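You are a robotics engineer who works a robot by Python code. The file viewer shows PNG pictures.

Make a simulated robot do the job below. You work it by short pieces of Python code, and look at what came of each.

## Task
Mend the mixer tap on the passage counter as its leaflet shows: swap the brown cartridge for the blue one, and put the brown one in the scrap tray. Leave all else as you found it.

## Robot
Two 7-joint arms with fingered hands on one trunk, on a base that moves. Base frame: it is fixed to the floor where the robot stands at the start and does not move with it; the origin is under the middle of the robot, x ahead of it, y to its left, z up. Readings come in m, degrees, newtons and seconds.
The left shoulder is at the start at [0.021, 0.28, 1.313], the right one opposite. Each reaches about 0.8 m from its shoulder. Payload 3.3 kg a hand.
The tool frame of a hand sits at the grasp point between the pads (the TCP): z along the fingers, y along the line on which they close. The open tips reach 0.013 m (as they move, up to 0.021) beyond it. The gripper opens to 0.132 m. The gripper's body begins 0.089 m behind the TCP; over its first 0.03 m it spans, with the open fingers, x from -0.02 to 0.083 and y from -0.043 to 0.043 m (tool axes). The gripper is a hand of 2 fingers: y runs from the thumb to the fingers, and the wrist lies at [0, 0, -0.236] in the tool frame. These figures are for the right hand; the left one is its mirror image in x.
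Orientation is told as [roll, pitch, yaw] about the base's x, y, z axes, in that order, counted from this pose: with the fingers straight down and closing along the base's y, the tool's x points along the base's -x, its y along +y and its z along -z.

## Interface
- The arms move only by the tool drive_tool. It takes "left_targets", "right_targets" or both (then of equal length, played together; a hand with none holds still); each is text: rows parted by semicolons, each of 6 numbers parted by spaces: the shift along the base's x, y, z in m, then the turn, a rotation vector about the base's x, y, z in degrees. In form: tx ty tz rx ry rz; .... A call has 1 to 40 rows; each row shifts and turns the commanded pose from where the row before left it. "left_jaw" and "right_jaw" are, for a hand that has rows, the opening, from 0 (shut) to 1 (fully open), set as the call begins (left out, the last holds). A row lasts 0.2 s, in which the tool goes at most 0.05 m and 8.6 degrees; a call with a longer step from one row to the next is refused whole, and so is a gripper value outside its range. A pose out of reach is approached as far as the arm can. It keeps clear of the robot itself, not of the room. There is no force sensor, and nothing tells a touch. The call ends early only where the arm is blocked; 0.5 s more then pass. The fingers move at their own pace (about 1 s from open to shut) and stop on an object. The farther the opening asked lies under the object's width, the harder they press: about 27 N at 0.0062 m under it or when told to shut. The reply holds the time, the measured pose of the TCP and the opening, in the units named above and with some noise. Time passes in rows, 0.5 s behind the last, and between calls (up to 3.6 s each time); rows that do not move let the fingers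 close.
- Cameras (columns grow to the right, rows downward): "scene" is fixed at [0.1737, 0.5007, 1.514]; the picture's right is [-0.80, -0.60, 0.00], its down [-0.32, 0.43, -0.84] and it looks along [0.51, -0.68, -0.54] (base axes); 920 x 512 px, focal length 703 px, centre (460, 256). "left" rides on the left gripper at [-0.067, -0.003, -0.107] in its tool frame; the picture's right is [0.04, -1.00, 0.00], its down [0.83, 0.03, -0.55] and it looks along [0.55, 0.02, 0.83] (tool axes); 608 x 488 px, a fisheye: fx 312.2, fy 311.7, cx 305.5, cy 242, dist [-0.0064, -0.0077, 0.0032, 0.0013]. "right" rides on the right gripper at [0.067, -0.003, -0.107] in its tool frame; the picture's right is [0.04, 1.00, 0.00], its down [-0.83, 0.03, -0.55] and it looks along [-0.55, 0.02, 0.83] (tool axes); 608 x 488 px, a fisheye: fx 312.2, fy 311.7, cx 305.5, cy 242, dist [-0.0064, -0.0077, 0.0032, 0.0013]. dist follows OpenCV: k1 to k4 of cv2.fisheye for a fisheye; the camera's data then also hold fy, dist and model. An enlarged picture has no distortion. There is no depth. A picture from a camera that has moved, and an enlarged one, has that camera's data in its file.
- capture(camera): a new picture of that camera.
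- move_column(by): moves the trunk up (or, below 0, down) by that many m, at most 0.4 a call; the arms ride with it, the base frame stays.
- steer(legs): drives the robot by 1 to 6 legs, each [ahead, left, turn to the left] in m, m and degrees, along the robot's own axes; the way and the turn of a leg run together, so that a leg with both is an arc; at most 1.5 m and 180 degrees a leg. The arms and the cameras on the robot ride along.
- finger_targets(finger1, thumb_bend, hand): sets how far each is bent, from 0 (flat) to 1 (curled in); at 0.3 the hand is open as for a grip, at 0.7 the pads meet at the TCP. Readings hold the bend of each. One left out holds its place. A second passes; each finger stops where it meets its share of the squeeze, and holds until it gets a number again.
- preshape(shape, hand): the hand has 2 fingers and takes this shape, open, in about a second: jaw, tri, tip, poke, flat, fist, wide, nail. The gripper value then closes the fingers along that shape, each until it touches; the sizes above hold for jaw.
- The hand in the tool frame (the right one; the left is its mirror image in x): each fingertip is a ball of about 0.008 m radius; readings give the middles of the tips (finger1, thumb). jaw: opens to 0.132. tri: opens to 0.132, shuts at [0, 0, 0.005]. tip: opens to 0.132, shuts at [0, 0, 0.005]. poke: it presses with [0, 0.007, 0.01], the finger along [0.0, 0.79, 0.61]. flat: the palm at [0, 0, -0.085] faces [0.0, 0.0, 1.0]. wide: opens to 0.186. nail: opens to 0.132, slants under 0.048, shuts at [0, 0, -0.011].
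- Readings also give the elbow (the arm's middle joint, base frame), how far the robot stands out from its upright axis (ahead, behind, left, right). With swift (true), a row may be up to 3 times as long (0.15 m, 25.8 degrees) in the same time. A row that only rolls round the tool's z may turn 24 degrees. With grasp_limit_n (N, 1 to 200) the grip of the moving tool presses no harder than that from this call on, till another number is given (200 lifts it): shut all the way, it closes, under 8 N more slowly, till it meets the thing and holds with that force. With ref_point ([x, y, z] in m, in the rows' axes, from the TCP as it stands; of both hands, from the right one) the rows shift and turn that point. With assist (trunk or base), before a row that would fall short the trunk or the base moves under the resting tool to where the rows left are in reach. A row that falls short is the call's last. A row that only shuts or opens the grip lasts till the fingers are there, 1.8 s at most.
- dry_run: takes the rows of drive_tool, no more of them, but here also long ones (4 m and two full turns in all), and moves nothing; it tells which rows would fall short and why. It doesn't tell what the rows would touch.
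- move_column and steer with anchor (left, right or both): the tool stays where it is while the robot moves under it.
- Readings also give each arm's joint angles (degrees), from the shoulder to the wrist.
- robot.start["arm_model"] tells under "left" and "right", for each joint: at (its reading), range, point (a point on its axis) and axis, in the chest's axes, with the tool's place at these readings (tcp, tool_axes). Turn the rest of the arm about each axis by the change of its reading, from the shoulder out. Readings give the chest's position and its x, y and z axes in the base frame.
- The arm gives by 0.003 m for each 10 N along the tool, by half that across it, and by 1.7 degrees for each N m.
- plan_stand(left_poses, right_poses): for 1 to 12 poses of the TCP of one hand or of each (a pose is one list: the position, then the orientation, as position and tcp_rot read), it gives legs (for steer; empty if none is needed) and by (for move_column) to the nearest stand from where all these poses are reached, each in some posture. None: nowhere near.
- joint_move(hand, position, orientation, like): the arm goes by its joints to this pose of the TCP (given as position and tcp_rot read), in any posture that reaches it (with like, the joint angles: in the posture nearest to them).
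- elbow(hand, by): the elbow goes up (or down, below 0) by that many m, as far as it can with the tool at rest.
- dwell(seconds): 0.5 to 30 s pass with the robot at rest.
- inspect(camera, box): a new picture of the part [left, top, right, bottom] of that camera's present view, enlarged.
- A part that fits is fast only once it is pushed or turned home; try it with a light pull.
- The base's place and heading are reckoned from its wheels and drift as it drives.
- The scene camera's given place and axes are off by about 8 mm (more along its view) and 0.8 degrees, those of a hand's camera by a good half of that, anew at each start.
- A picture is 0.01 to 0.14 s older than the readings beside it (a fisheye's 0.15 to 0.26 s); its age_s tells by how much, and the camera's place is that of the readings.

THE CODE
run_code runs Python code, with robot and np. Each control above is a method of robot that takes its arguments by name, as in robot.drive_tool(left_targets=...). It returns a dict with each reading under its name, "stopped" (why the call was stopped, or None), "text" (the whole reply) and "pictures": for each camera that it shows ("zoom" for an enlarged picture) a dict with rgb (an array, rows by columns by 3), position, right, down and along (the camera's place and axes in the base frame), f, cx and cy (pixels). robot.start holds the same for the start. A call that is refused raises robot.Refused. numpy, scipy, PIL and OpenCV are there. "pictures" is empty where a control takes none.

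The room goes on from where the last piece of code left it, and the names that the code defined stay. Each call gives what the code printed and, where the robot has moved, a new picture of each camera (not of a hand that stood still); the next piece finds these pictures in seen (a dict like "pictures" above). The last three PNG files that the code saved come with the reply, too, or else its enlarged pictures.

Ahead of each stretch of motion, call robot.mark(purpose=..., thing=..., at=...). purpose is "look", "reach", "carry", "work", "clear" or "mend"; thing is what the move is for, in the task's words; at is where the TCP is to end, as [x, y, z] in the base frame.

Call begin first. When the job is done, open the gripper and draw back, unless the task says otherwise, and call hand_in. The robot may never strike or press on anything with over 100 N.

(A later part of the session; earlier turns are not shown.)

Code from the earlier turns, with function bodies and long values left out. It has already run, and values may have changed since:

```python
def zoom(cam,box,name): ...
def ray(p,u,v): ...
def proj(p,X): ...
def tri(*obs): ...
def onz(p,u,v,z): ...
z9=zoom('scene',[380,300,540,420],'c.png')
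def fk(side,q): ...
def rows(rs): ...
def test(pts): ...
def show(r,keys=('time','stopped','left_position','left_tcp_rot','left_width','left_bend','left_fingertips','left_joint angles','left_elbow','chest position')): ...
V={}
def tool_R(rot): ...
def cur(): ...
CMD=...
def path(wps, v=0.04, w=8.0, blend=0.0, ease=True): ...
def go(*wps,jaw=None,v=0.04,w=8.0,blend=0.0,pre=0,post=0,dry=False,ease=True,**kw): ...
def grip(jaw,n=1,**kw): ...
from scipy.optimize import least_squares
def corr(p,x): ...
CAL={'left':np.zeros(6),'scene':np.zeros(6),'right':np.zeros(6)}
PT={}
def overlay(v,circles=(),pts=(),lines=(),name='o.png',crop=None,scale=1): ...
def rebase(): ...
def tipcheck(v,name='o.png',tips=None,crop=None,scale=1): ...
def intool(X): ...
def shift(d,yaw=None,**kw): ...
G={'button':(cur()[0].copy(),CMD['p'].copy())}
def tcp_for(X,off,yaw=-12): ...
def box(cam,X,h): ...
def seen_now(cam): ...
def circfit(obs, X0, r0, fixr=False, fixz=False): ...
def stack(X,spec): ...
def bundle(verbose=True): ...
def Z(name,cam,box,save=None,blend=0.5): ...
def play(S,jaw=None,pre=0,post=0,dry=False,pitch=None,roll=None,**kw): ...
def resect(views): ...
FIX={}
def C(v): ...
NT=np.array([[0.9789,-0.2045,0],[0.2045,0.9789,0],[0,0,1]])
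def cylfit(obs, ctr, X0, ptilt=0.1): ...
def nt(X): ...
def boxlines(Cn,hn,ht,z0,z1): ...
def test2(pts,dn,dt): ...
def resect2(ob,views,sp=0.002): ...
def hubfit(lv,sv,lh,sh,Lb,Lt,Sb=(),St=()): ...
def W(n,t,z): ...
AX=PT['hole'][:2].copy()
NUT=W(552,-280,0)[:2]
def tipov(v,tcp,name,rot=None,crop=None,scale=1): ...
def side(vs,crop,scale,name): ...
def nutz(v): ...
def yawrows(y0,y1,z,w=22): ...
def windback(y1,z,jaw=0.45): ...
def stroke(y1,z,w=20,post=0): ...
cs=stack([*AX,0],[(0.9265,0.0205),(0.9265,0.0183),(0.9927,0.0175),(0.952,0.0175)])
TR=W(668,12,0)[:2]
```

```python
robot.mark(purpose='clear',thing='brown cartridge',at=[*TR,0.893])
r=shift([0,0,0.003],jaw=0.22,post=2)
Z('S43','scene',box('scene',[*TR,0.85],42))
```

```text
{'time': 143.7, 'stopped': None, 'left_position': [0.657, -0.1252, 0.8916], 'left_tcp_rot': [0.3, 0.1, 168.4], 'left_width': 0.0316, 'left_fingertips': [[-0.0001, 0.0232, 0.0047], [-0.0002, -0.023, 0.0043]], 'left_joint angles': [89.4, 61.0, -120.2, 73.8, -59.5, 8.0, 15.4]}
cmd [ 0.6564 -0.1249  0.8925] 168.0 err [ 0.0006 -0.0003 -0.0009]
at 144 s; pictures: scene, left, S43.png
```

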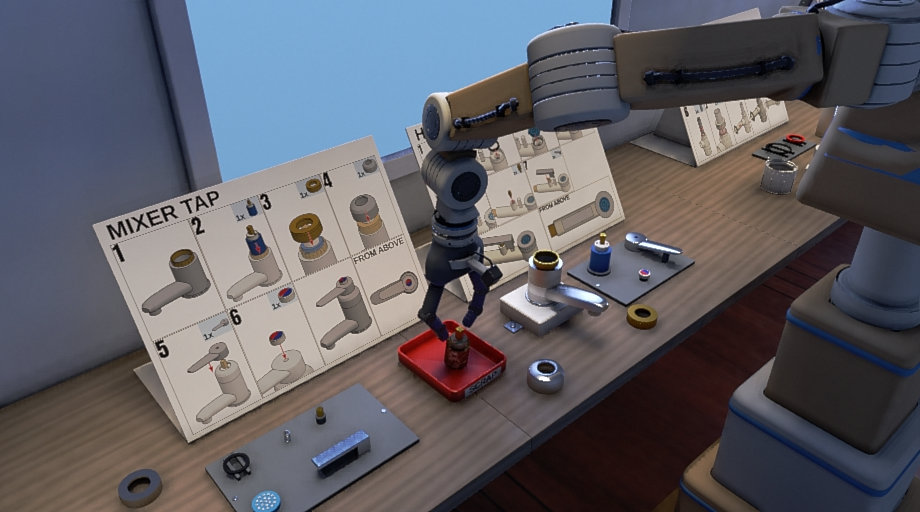

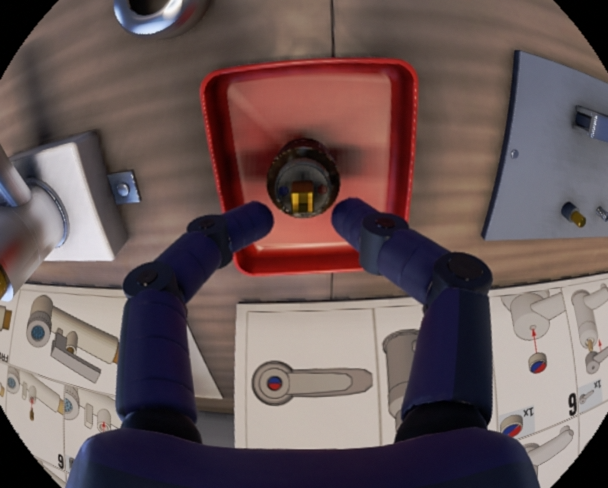

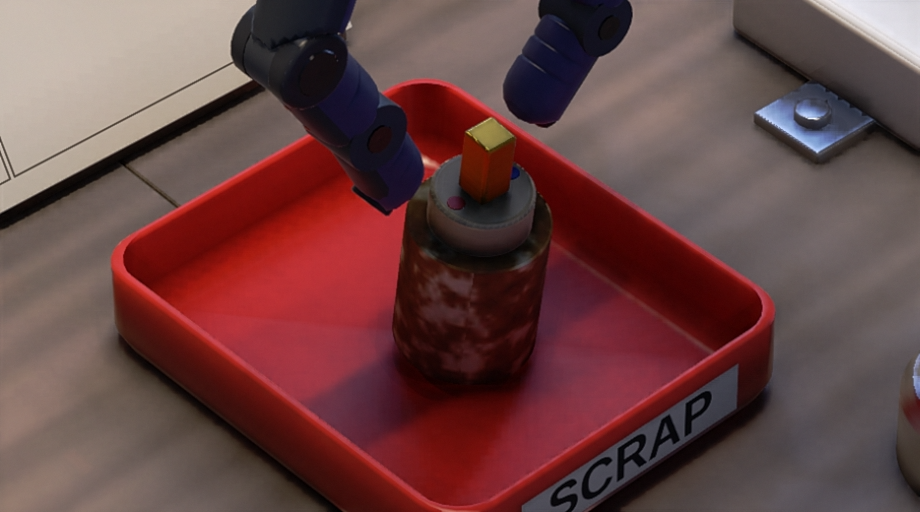

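```python
BL=PT['stem'].copy()
robot.mark(purpose='reach',thing='blue cartridge',at=[BL[0],BL[1],0.9013])
r=go((*TR,0.975,160),(*AX,0.985,135),(*BL[:2],0.965,118.2),(*BL[:2],0.92,118.2),(*BL[:2],0.9035,118.2),blend=0.035,v=0.04,jaw=0.2,post=2)
Z('L44','left',[200,120,410,330]);Z('S44','scene',box('scene',BL+[0,0,-0.01],25))
```

```text
{'time': 147.6, 'stopped': None, 'left_position': [0.6016, -0.4669, 0.9038], 'left_tcp_rot': [0.1, 0.2, 118.5], 'left_width': 0.0253, 'left_fingertips': [[0.0005, 0.0208, 0.0043], [0.0003, -0.0221, 0.0052]], 'left_joint angles': [89.2, 18.3, -115.3, 91.3, -64.1, -1.8, 23.5]}
cmd [ 0.6021 -0.4669  0.9035] 118.2 err [-0.0005  0.      0.0003]
at 148 s; pictures: scene, left, L44.png, S44.png
```

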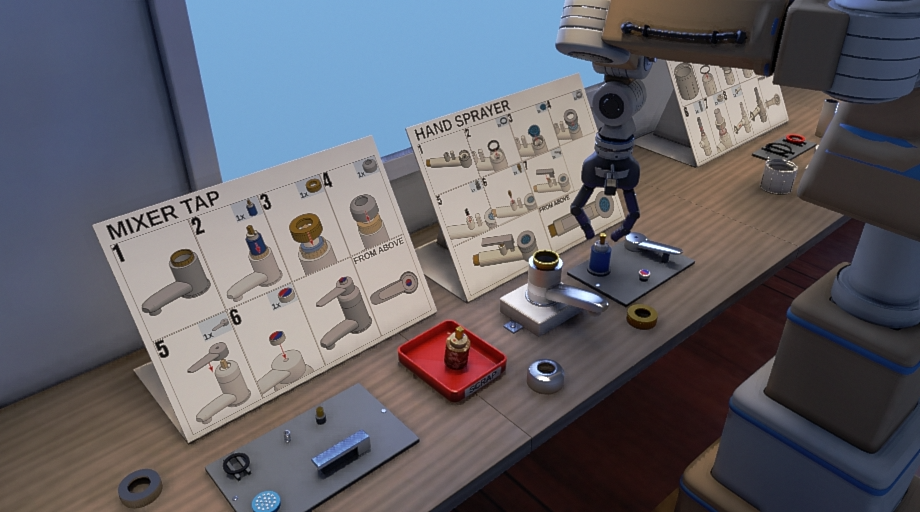

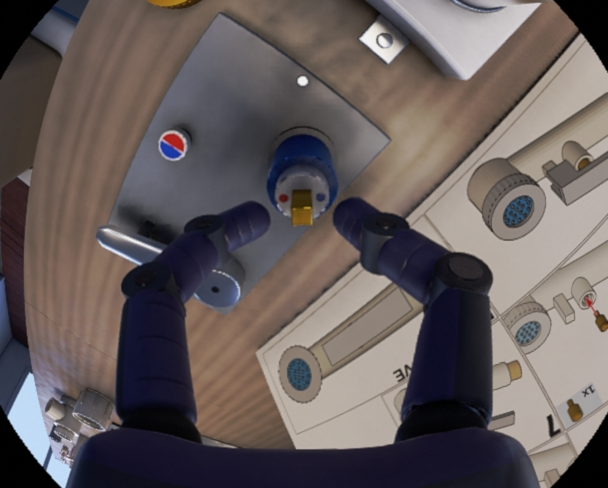

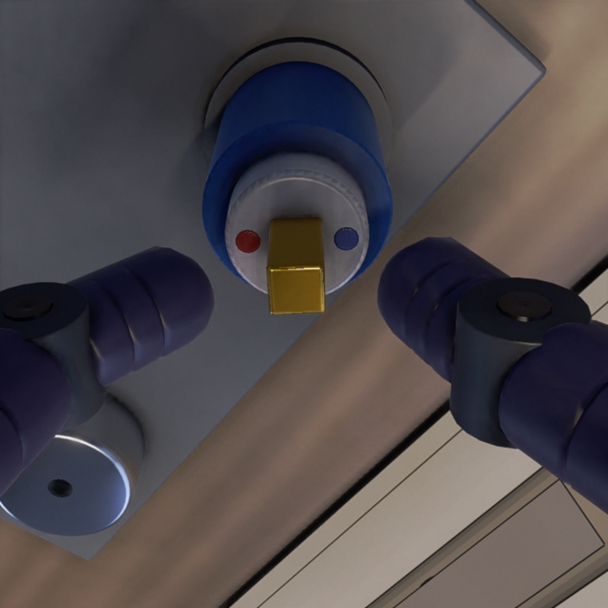

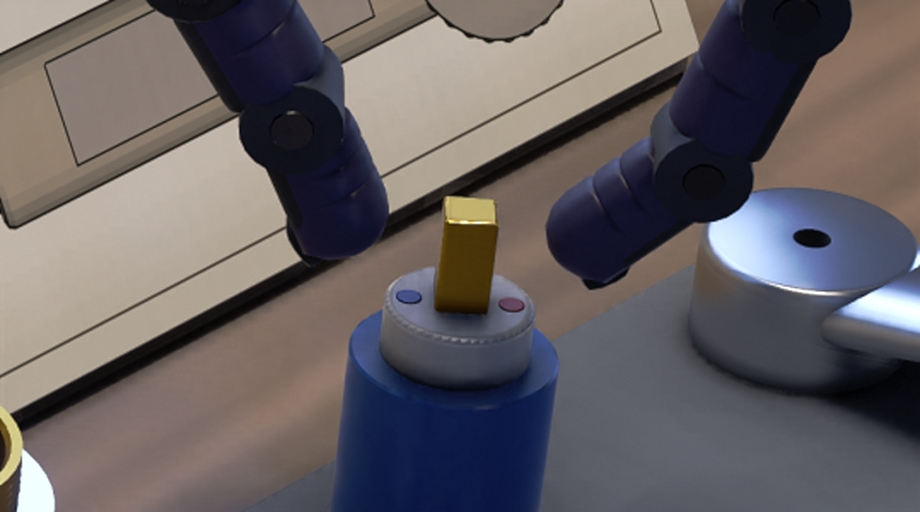

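```python
r=shift([-0.001,0.0019,-0.002])
Z('L45','left',[200,120,410,330])
r=grip(0,grasp_limit_n=25)
Z('L45b','left',[200,120,410,330]);Z('S45','scene',box('scene',BL+[0,0,-0.025],32))
G['blue']=CMD['p'].copy()
```

```text
{'time': 148.1, 'stopped': None, 'left_position': [0.6009, -0.4643, 0.9019], 'left_tcp_rot': [0.1, 0.2, 118.5], 'left_width': 0.0253, 'left_fingertips': [[0.0005, 0.0208, 0.0043], [0.0003, -0.0221, 0.0052]], 'left_joint angles': [88.9, 18.6, -115.4, 91.7, -63.9, -2.2, 23.5]}
cmd [ 0.6011 -0.465   0.9015] 118.2 err [-0.0002  0.0007  0.0004]
{'time': 149.4, 'stopped': None, 'left_position': [0.6009, -0.4642, 0.9017], 'left_tcp_rot': [0.1, 0.2, 118.5], 'left_width': 0.0033, 'left_fingertips': [[-0.0005, 0.0091, 0.0047], [0.0006, -0.009, 0.0043]], 'left_joint angles': [88.9, 18.6, -115.4, 91.7, -63.9, -2.2, 23.4]}
cmd [ 0.6011 -0.465   0.9015] 118.2 err [-0.0002  0.0008  0.0002]
at 149 s; pictures: scene, left, L45.png, L45b.png, S45.png
```

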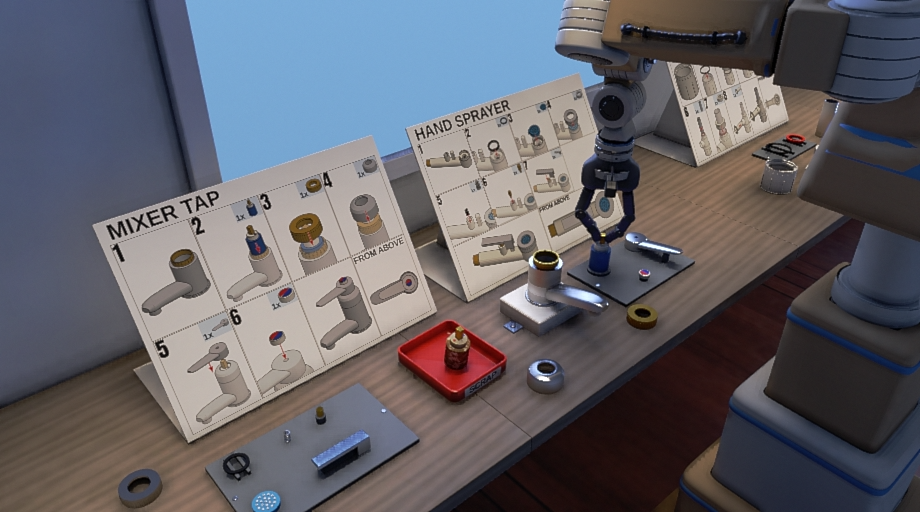

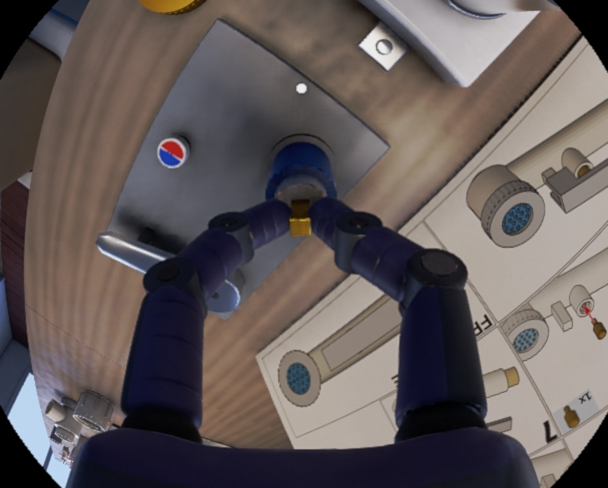

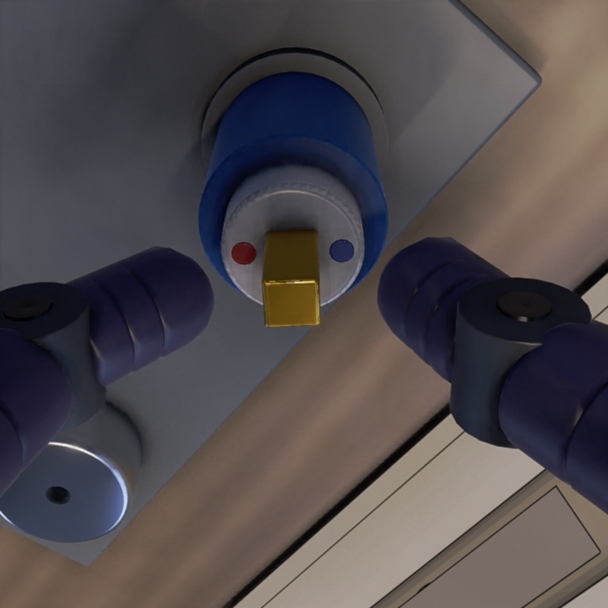

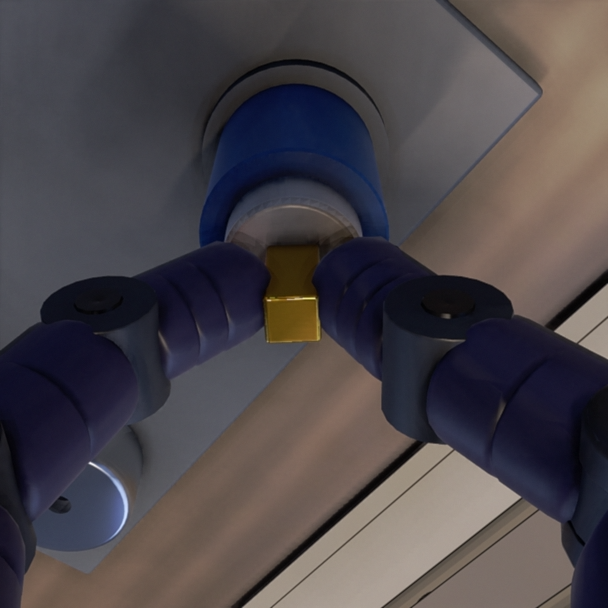

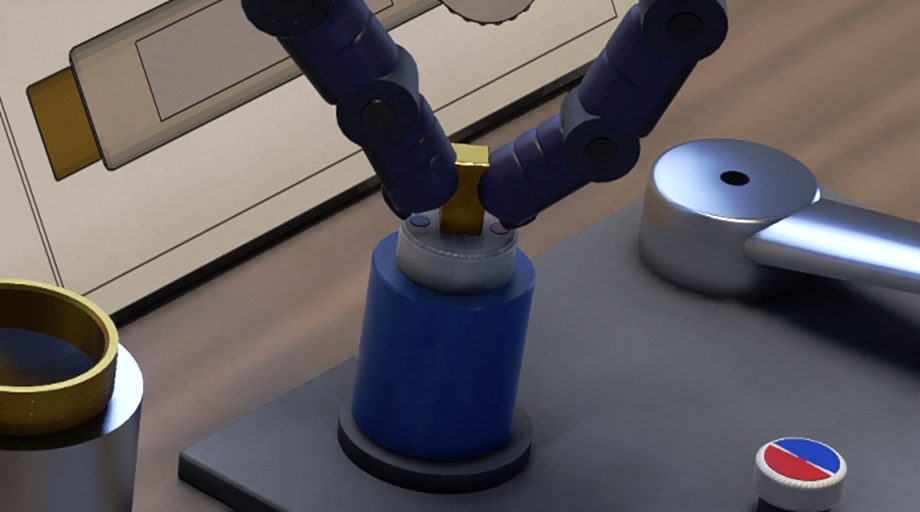

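```python
robot.mark(purpose='carry',thing='blue cartridge',at=[*AX,0.958])
p=CMD['p'].copy()
S1=path([(p[0],p[1],p[2]+0.016,118.2)],v=0.008,ease=False)
CMD['p']=S1[-1][:3].copy()
S2=path([(p[0],p[1],1.015,75),(*AX,1.02,-12),(*AX,1.003,-12)],v=0.03,blend=0.03)
CMD['p']=p
r=play(np.r_[S1,S2],post=2)
Z('L46','left',[200,100,410,310]);Z('S46','scene',[500,195,600,280])
```

```text
{'time': 155.0, 'stopped': None, 'left_position': [0.6229, -0.3133, 1.0025], 'left_tcp_rot': [0.3, 0.0, -11.6], 'left_width': 0.0035, 'left_fingertips': [[-0.0005, 0.0091, 0.0047], [0.0004, -0.0095, 0.004]], 'left_joint angles': [113.9, 43.7, -127.5, 107.9, -65.6, 9.6, -119.0]}
cmd [ 0.6233 -0.313   1.003 ] -12.0 err [-0.0004 -0.0003 -0.0005]
at 155 s; pictures: scene, left, L46.png, S46.png
```

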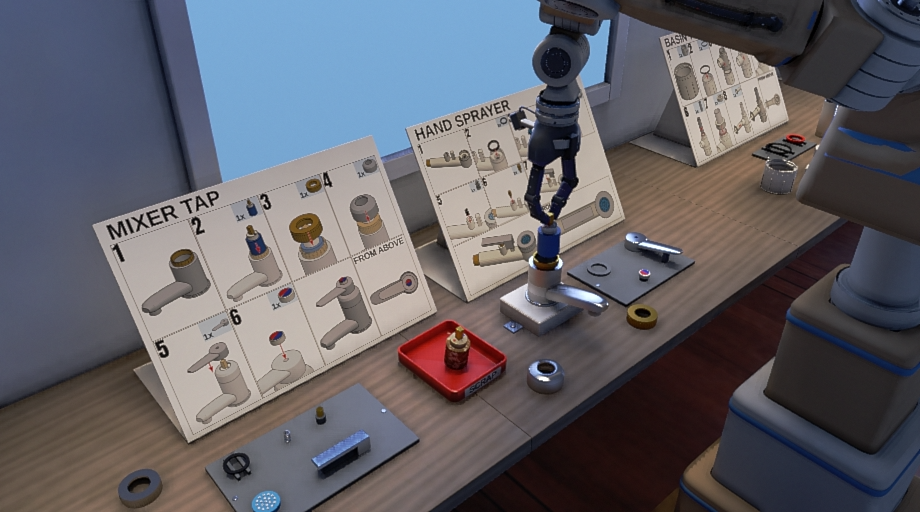

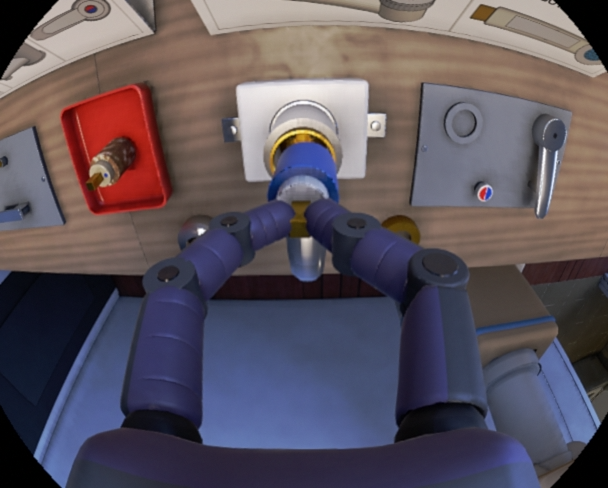

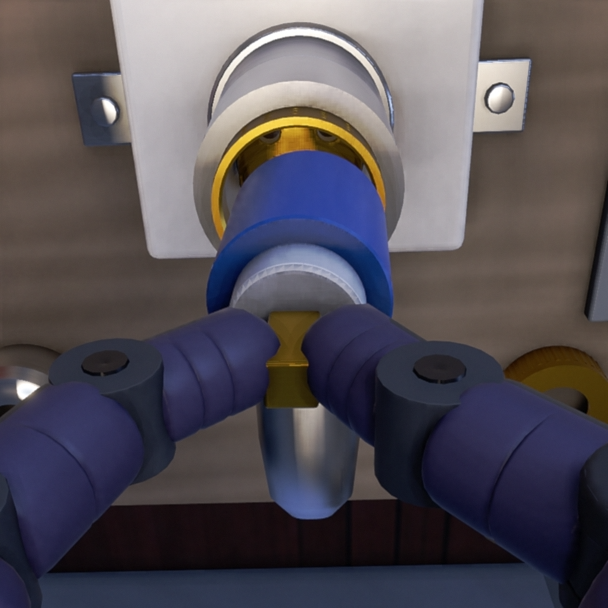

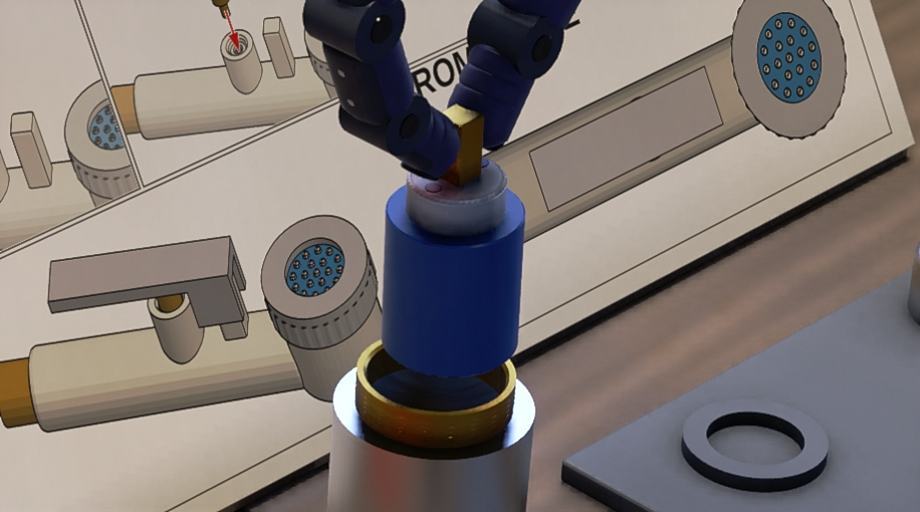

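```python
def bluemask(v):
    g=V[v]['rgb'].astype(float);r_,g_,b_=g[...,0],g[...,1],g[...,2]
    return (b_-r_)/(b_+r_+10)
def edge(v,p0,p1,sig=None):
    # subpixel strongest edge of a signal between two pixel points
    from scipy.ndimage import map_coordinates,gaussian_filter1d
    g=V[v]['rgb'].astype(float);p0=np.array(p0,float);p1=np.array(p1,float);n=int(np.linalg.norm(p1-p0)*4)
    P=p0+np.linspace(0,1,n)[:,None]*(p1-p0)
    s=np.array([map_coordinates(g[...,k],[P[:,1],P[:,0]],order=1) for k in range(3)])
    dd=np.linalg.norm(gaussian_filter1d(s,4,axis=1,order=1),axis=0);i=np.argmax(dd[3:-3])+3
    return tuple(P[i])
def snap(v,pts,ctr,h=4):
    out=[]
    for p in pts:
        p=np.array(p,float);d=p-np.array(ctr,float);d/=np.linalg.norm(d);out.append(edge(v,p-h*d,p+h*d))
    return out
def cylfit2(circ,sides,X0,r,ptilt=0.2):
    def f(x):
        a=np.array([x[3],x[4],1]);a/=np.linalg.norm(a);res=[]
        for v,dz,rr,pts in circ:
            c=C(v);O=x[:3]+a*dz
            for u,w in pts:
                o,d=ray(c,u,w);Pp=o+d*((O-o)@a)/(d@a);res.append((np.linalg.norm(Pp-O)-rr-x[5])*1000/0.25)
        for v,pts in sides:
            c=C(v)
            for u,w in pts:
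                o,d=ray(c,u,w);nn=np.cross(d,a);nn/=np.linalg.norm(nn);res.append((abs((x[:3]-o)@nn)-r-x[5])*1000/0.15)
        return res+[x[3]/ptilt,x[4]/ptilt,x[5]/0.0005]
    s=least_squares(f,np.r_[X0,0,0,0],x_scale=1e-3,loss='soft_l1');a=np.array([s.x[3],s.x[4],1]);a/=np.linalg.norm(a)
    print('res',np.round(s.fun,1),'dr',s.x[5]);return s.x[:3],a
Z('L46','left',[200,100,410,310]);Z('L46z','left',[255,115,355,215]);Z('S46z','scene',[522,215,577,275])
```

```text
at 155 s; pictures: L46.png, L46z.png, S46z.png
```

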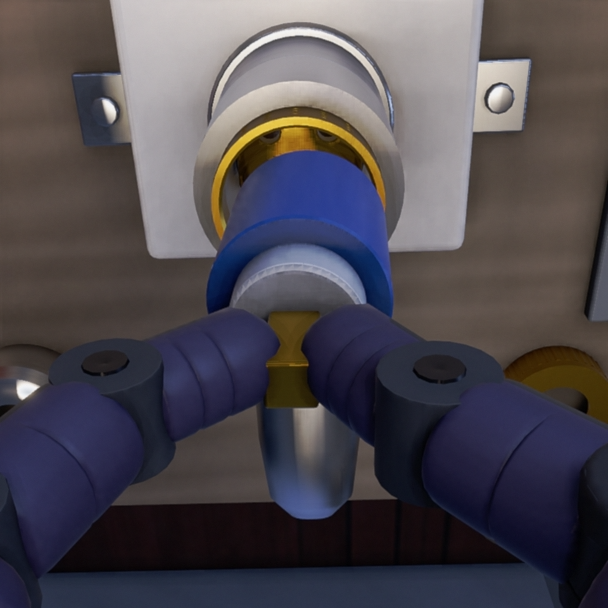

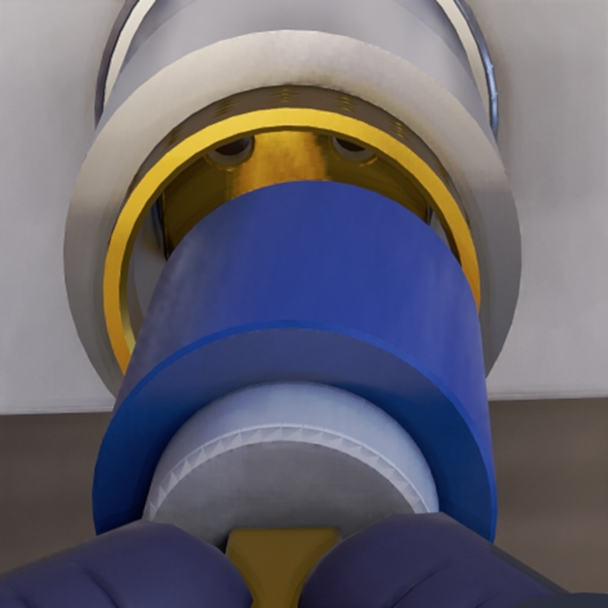

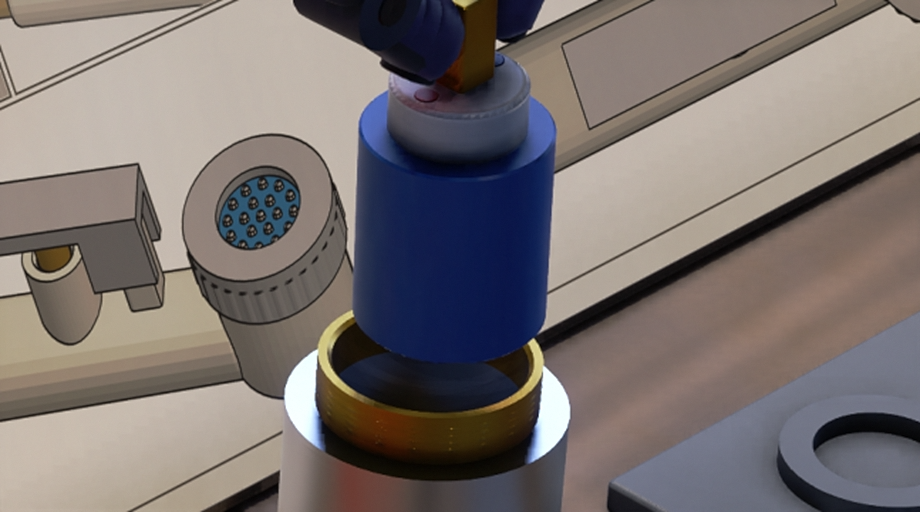

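```python
def resect3(views,pts=(),circs=(),sp=0.002):
    base={v:corr(V[v],CAL['left']) for v in views}
    def f(x):
        cc={v:corr(base[v],x) for v in views};res=[]
        for v,n,u,w in pts: res+=list(proj(cc[v],PT[n])-[u,w])
        for v,Cn,rr,ps in circs:
            for u,w in ps: res.append((np.linalg.norm(onz(cc[v],u,w,Cn[2])-Cn)-rr)/0.00015)
        return np.r_[res,x[:3]/sp,x[3:]/0.002]
    s=least_squares(f,np.zeros(6),x_scale=1e-3,loss='soft_l1')
    for v in views: FIX[v]=corr(base[v],s.x)
    d=FIX[views[0]]['position']-base[views[0]]['position']
    print('resect world shift',d,np.degrees(s.x[3:]),np.round(s.fun[:-6],1));return d
bt=snap('S46z',[(285,400),(570,410),(425,479),(340,460),(520,462)],(427,405))
print('body top by scene',circfit([('S46z',0,0,bt)],[*AX,0.9165],0.0256,fixz=True))
BC=np.array([*AX,0.9165])
d=resect3(['L46','L46z'],[('L46','tabL',103,111),('L46','tabR',499,98)],[('L46z',BC,0.0256,snap('L46z',[(64,250),(521,245),(288,30),(125,98),(455,92),(85,350),(500,340)],(292,250)))])
Lb=snap('L46z',[(315,180),(230,201),(400,203),(185,238),(445,241)],(315,330))
Lt=snap('L46z',[(93,500),(497,505)],(295,500))
Ls=[edge('L46z',(x-8,y),(x+8,y)) for x,y in [(146,320),(125,375),(108,430),(481,330),(488,400),(494,460)]]
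Sb=snap('S46z',[(450,362),(395,352),(505,354),(368,336),(535,335)],(450,300))
Ss=[edge('S46z',(x-6,y),(x+6,y)) for x,y in [(358,150),(356,200),(354,290),(554,160),(551,230),(547,300)]]
St=snap('S46z',[(372,104),(545,108)],(457,125))
O,a=cylfit2([('L46z',0,0.0174,Lb),('S46z',0,0.0174,Sb),('S46z',0.038,0.0174,St)],[('L46z',Ls+Lt),('S46z',Ss)],[*AX,0.9385],0.0174)
print('bottom',1000*NT@(O-[*AX,0.9265]),'tilt',np.degrees(NT@a)[:2],'pinch',1000*NT@(O+a*0.06-[*AX,0.9265]))
```

```text
body top by scene (array([ 0.6238, -0.3132,  0.9165,  0.0259]), array([-0.11,  0.17,  0.15,  0.11, -0.32,  0.01,  0.  ]))
resect world shift [-0.0006  0.001  -0.002 ] [0.137  0.0421 0.0263] [-0.2 -0.8  1.7 -0.8  0.5  0.9  0.1 -0.   0.9  0.2 -0.2]
res [-0.5 -0.5 -0.3 -0.3  1.2 -0.3  0.7  0.8  0.3  0.4  1.3  1.8 -0.  -0.8 -0.7  0.2 -0.1 -0.3 -5.5 -1.1  0.7  1.   0.8 -0.4 -0.1  0.2  0.   0.2 -0.3] dr -0.00012549831585032672
bottom [-1.5027 -2.1649 10.0509] tilt [-0.3866  2.7419] pinch [-1.9076  0.7063 69.9808]
at 155 s; pictures: none, as the robot has not moved
```

```python
r=shift(W(2.2,-0.9,-7),v=0.003,roll=2.7,pitch=0.4,post=2)
Z('L47','left',[200,100,410,310]);Z('L47z','left',[255,115,355,215]);Z('S47z','scene',[522,215,577,275])
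cs=stack([0.6236,-0.3131,0],[(0.9265,0.0205),(0.9295,0.0173),(0.9675,0.0173),(0.9165,0.0257)])
overlay('S47z',cs,name='S47z.png')
```

```text
{'time': 156.1, 'stopped': None, 'left_position': [0.6253, -0.3138, 0.9953], 'left_tcp_rot': [3.0, 0.3, -11.5], 'left_width': 0.0034, 'left_fingertips': [[-0.0001, 0.0084, 0.0057], [0.0004, -0.0095, 0.004]], 'left_joint angles': [112.5, 40.8, -127.7, 106.9, -66.4, 8.4, -117.2]}
cmd [ 0.6253 -0.3143  0.996 ] -12.0 err [-0.      0.0005 -0.0007]
at 156 s; pictures: scene, left, L47.png, L47z.png, S47z.png
```

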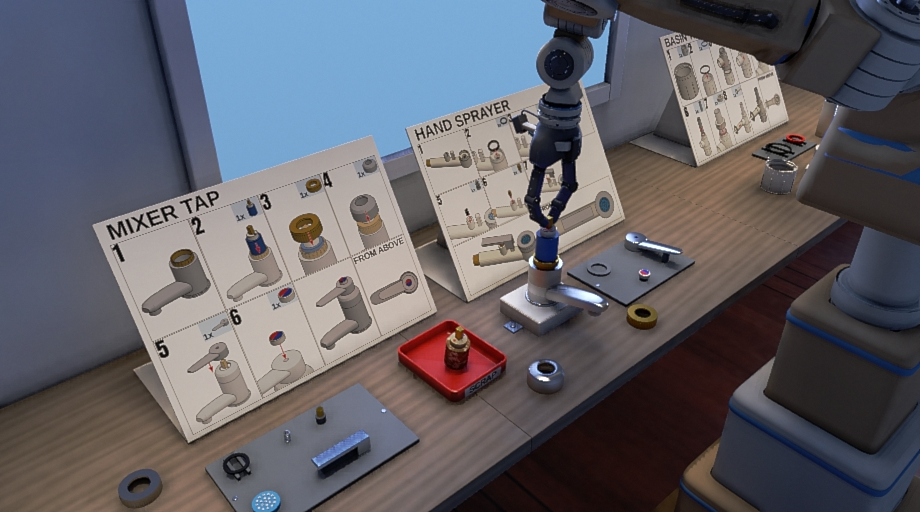

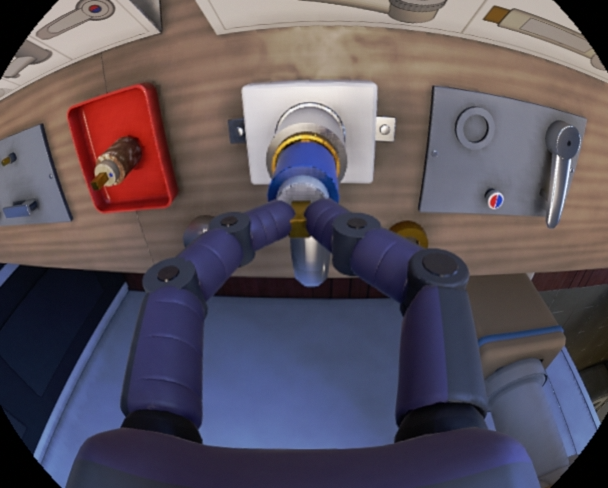

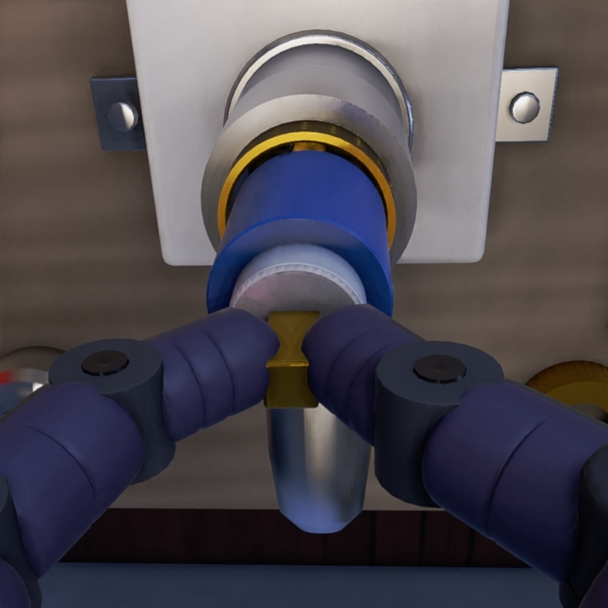

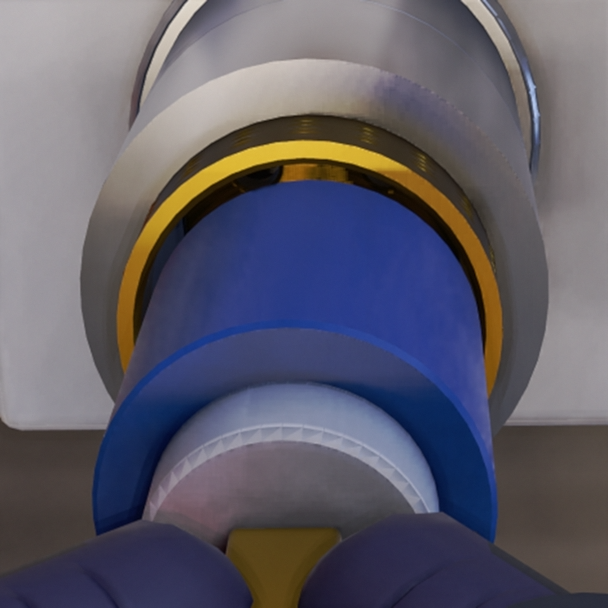

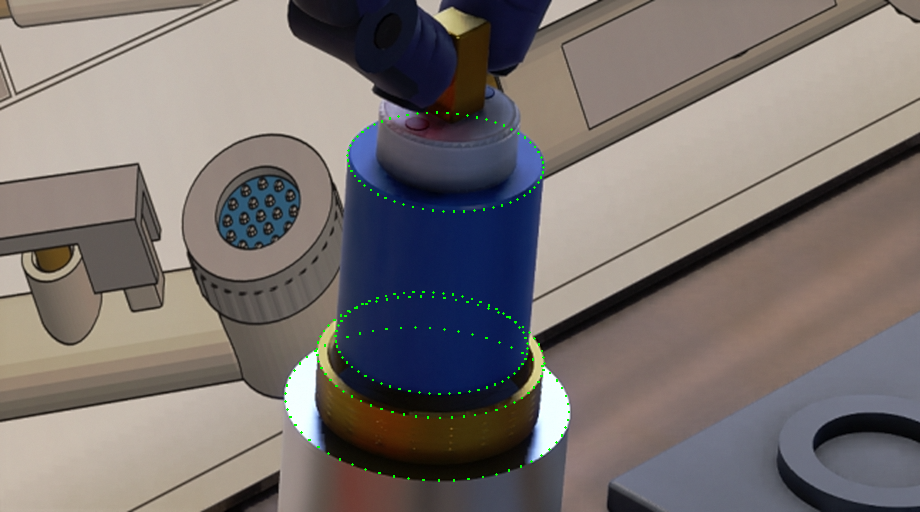

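```python
robot.mark(purpose='work',thing='blue cartridge',at=[*AX,0.958])
r=shift([0,0,-0.010],v=0.005)
if abs(r['left_position'][2]-CMD['p'][2])<0.002:
    r=shift([0,0,-0.021],v=0.007,post=1)
Z('L48','left',[200,100,410,310]);Z('S48z','scene',[522,222,572,272])
```

```text
{'time': 156.8, 'stopped': None, 'left_position': [0.6267, -0.313, 0.9864], 'left_tcp_rot': [3.0, 0.4, -11.5], 'left_width': 0.0034, 'left_fingertips': [[-0.0001, 0.0084, 0.0057], [0.0004, -0.0095, 0.004]], 'left_joint angles': [111.0, 40.5, -128.0, 106.1, -65.5, 7.4, -117.6]}
cmd [ 0.6253 -0.3143  0.986 ] -12.0 err [0.0014 0.0013 0.0004]
{'time': 158.2, 'stopped': None, 'left_position': [0.6255, -0.3144, 0.9648], 'left_tcp_rot': [3.0, 0.3, -11.5], 'left_width': 0.0034, 'left_fingertips': [[-0.0001, 0.0084, 0.0057], [0.0004, -0.0095, 0.004]], 'left_joint angles': [105.2, 41.3, -124.2, 104.2, -66.6, 3.8, -119.1]}
cmd [ 0.6253 -0.3143  0.965 ] -12.0 err [ 0.0002 -0.0001 -0.0002]
at 158 s; pictures: scene, left, L48.png, S48z.png
```

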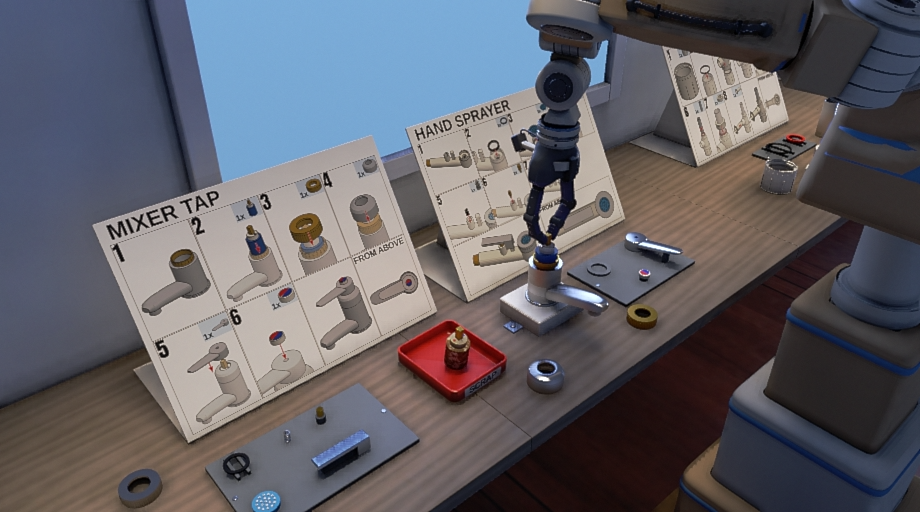

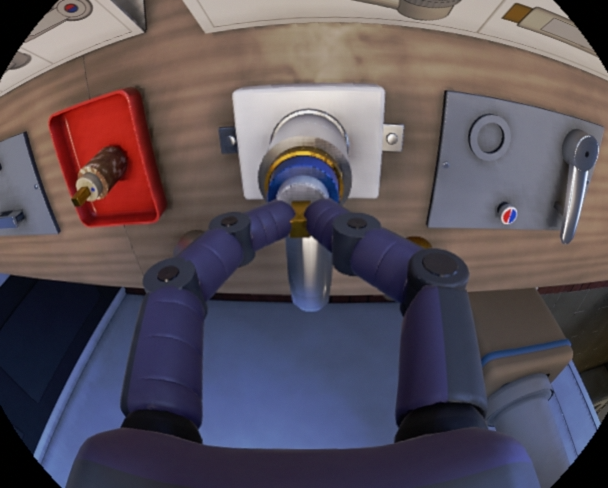

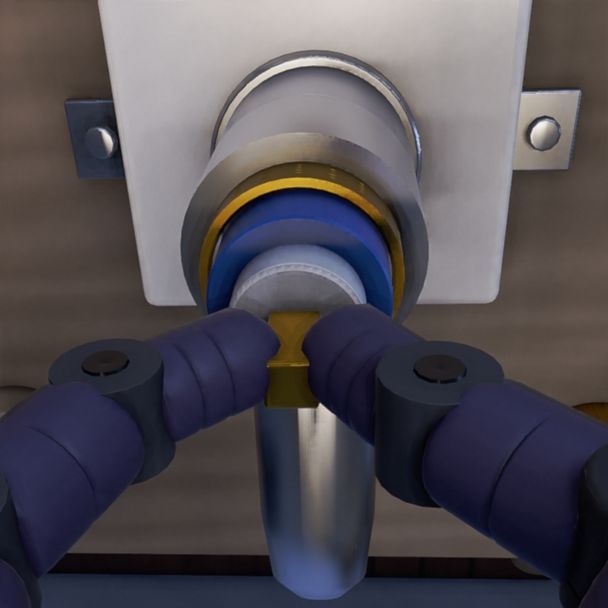

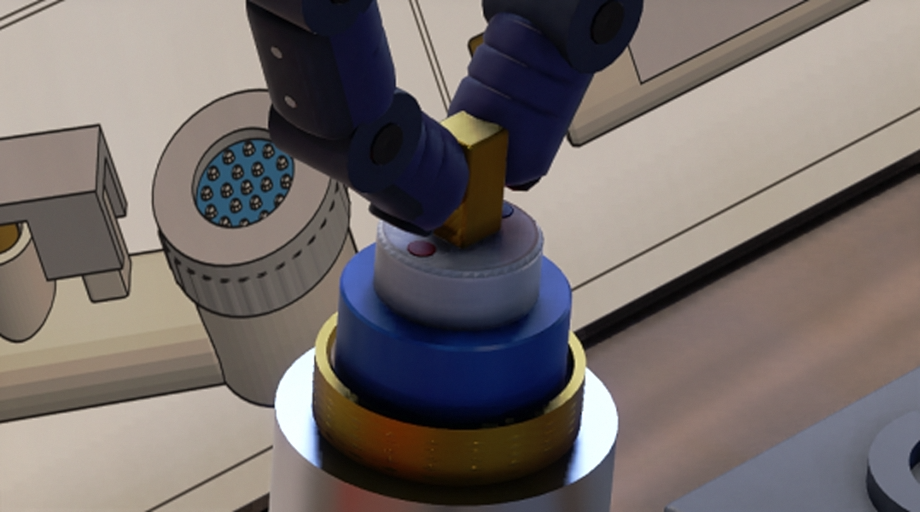

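```python
r=shift([0,0,-0.0105],v=0.003,post=1)
Z('L49','left',[200,100,410,310]);Z('S49z','scene',[522,222,572,272])
side(['S38','S49z'],(290,130,620,500),2,'a.png')
```

```text
{'time': 159.7, 'stopped': None, 'left_position': [0.6256, -0.3151, 0.9566], 'left_tcp_rot': [3.0, 0.3, -11.5], 'left_width': 0.0038, 'left_fingertips': [[-0.0001, 0.0084, 0.0057], [0.0004, -0.0095, 0.004]], 'left_joint angles': [103.8, 41.0, -124.5, 103.2, -65.6, 3.0, -119.6]}
cmd [ 0.6253 -0.3143  0.9545] -12.0 err [ 0.0003 -0.0008  0.0021]
at 160 s; pictures: scene, left, L49.png, S49z.png, a.png
```

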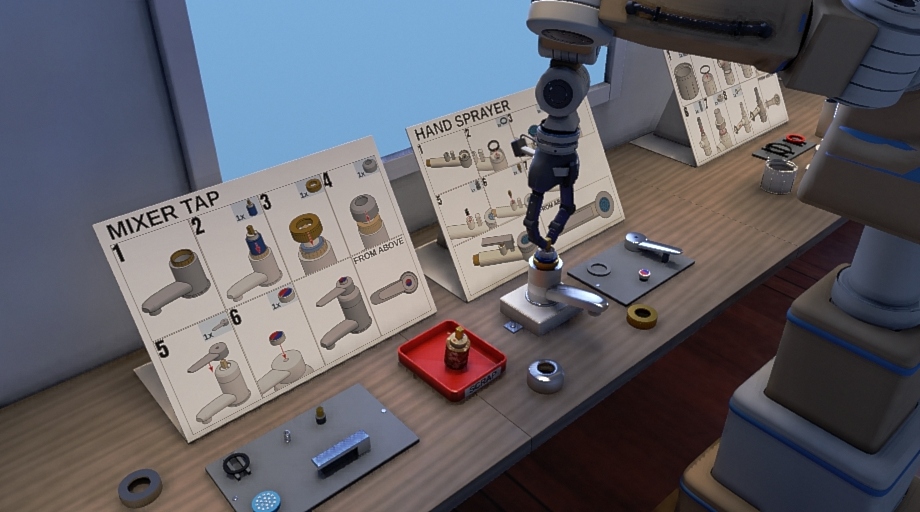

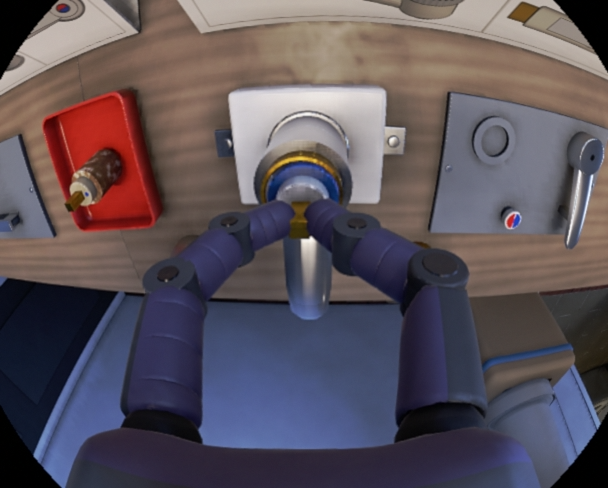

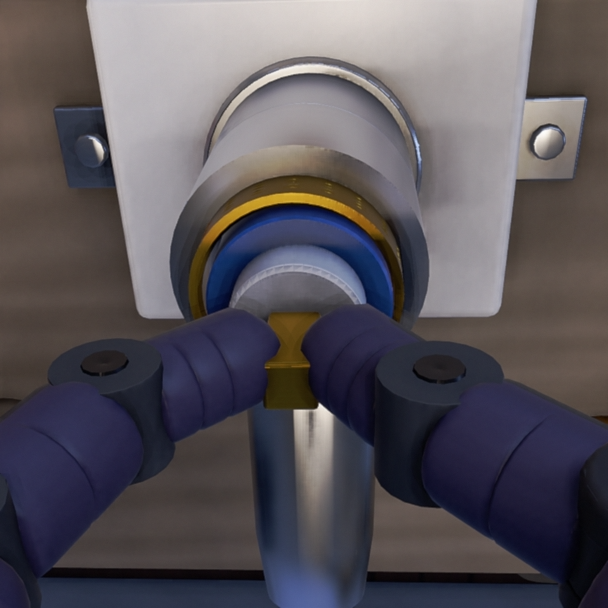

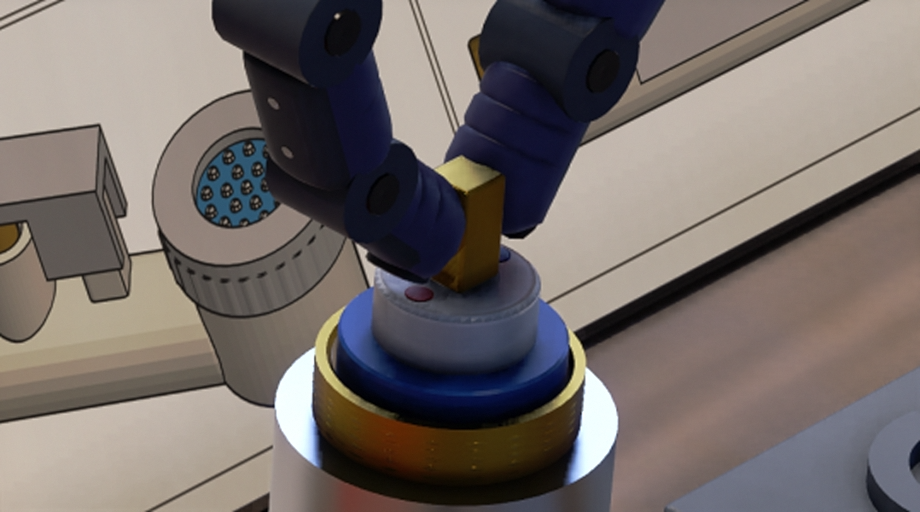

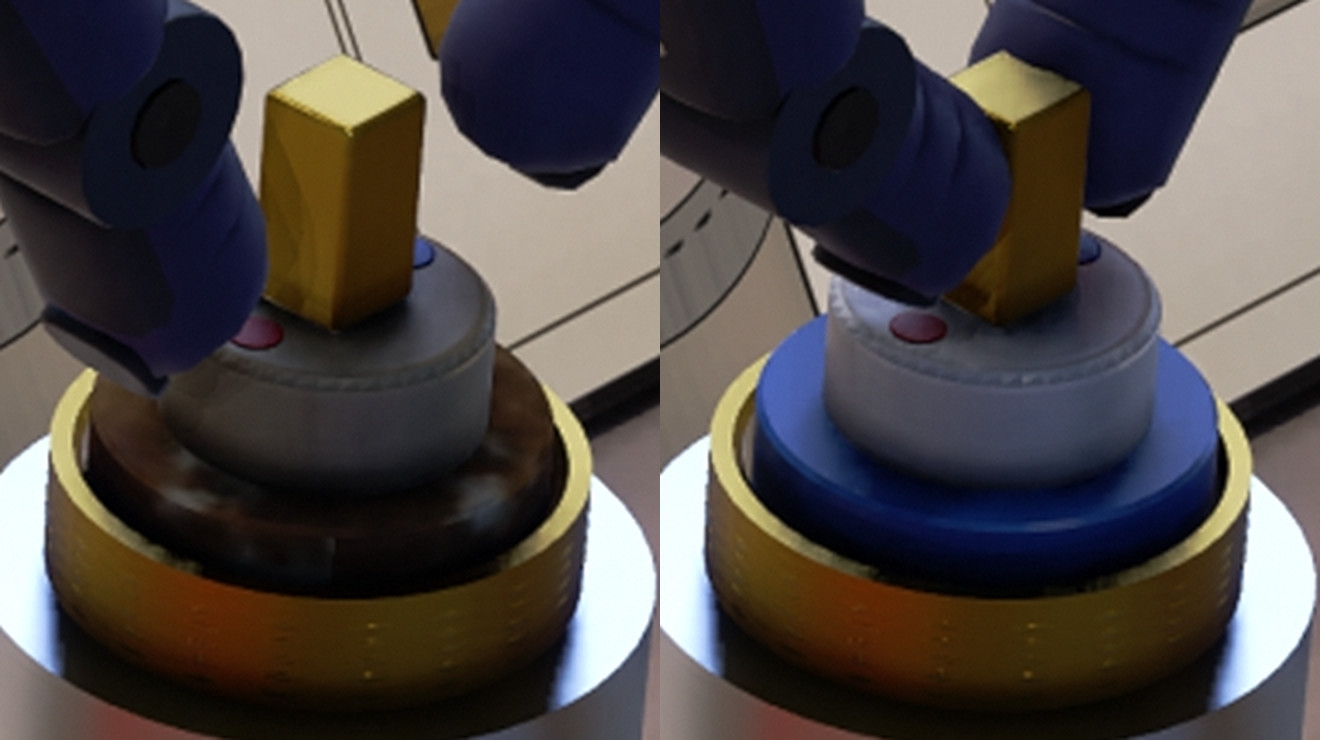

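```python
robot.mark(purpose='clear',thing='blue cartridge',at=[*AX,0.99])
r=shift([0,0,0.002],jaw=0.45,post=1)
Z('S50z','scene',[522,222,572,272]);Z('L50','left',[200,100,410,310]);Z('S50n','scene',box('scene',[*NUT,0.83],25))
side(['S38','S50z'],(290,130,620,500),2,'a.png')
```

```text
{'time': 160.6, 'stopped': None, 'left_position': [0.6256, -0.3155, 0.9561], 'left_tcp_rot': [3.0, 0.3, -11.5], 'left_width': 0.0385, 'left_fingertips': [[0.0001, 0.0257, 0.005], [-0.0004, -0.0291, 0.0044]], 'left_joint angles': [103.7, 41.0, -124.5, 103.4, -65.6, 2.9, -119.4]}
cmd [ 0.6253 -0.3143  0.9565] -12.0 err [ 0.0003 -0.0012 -0.0004]
at 161 s; pictures: scene, left, L50.png, S50n.png, a.png
```

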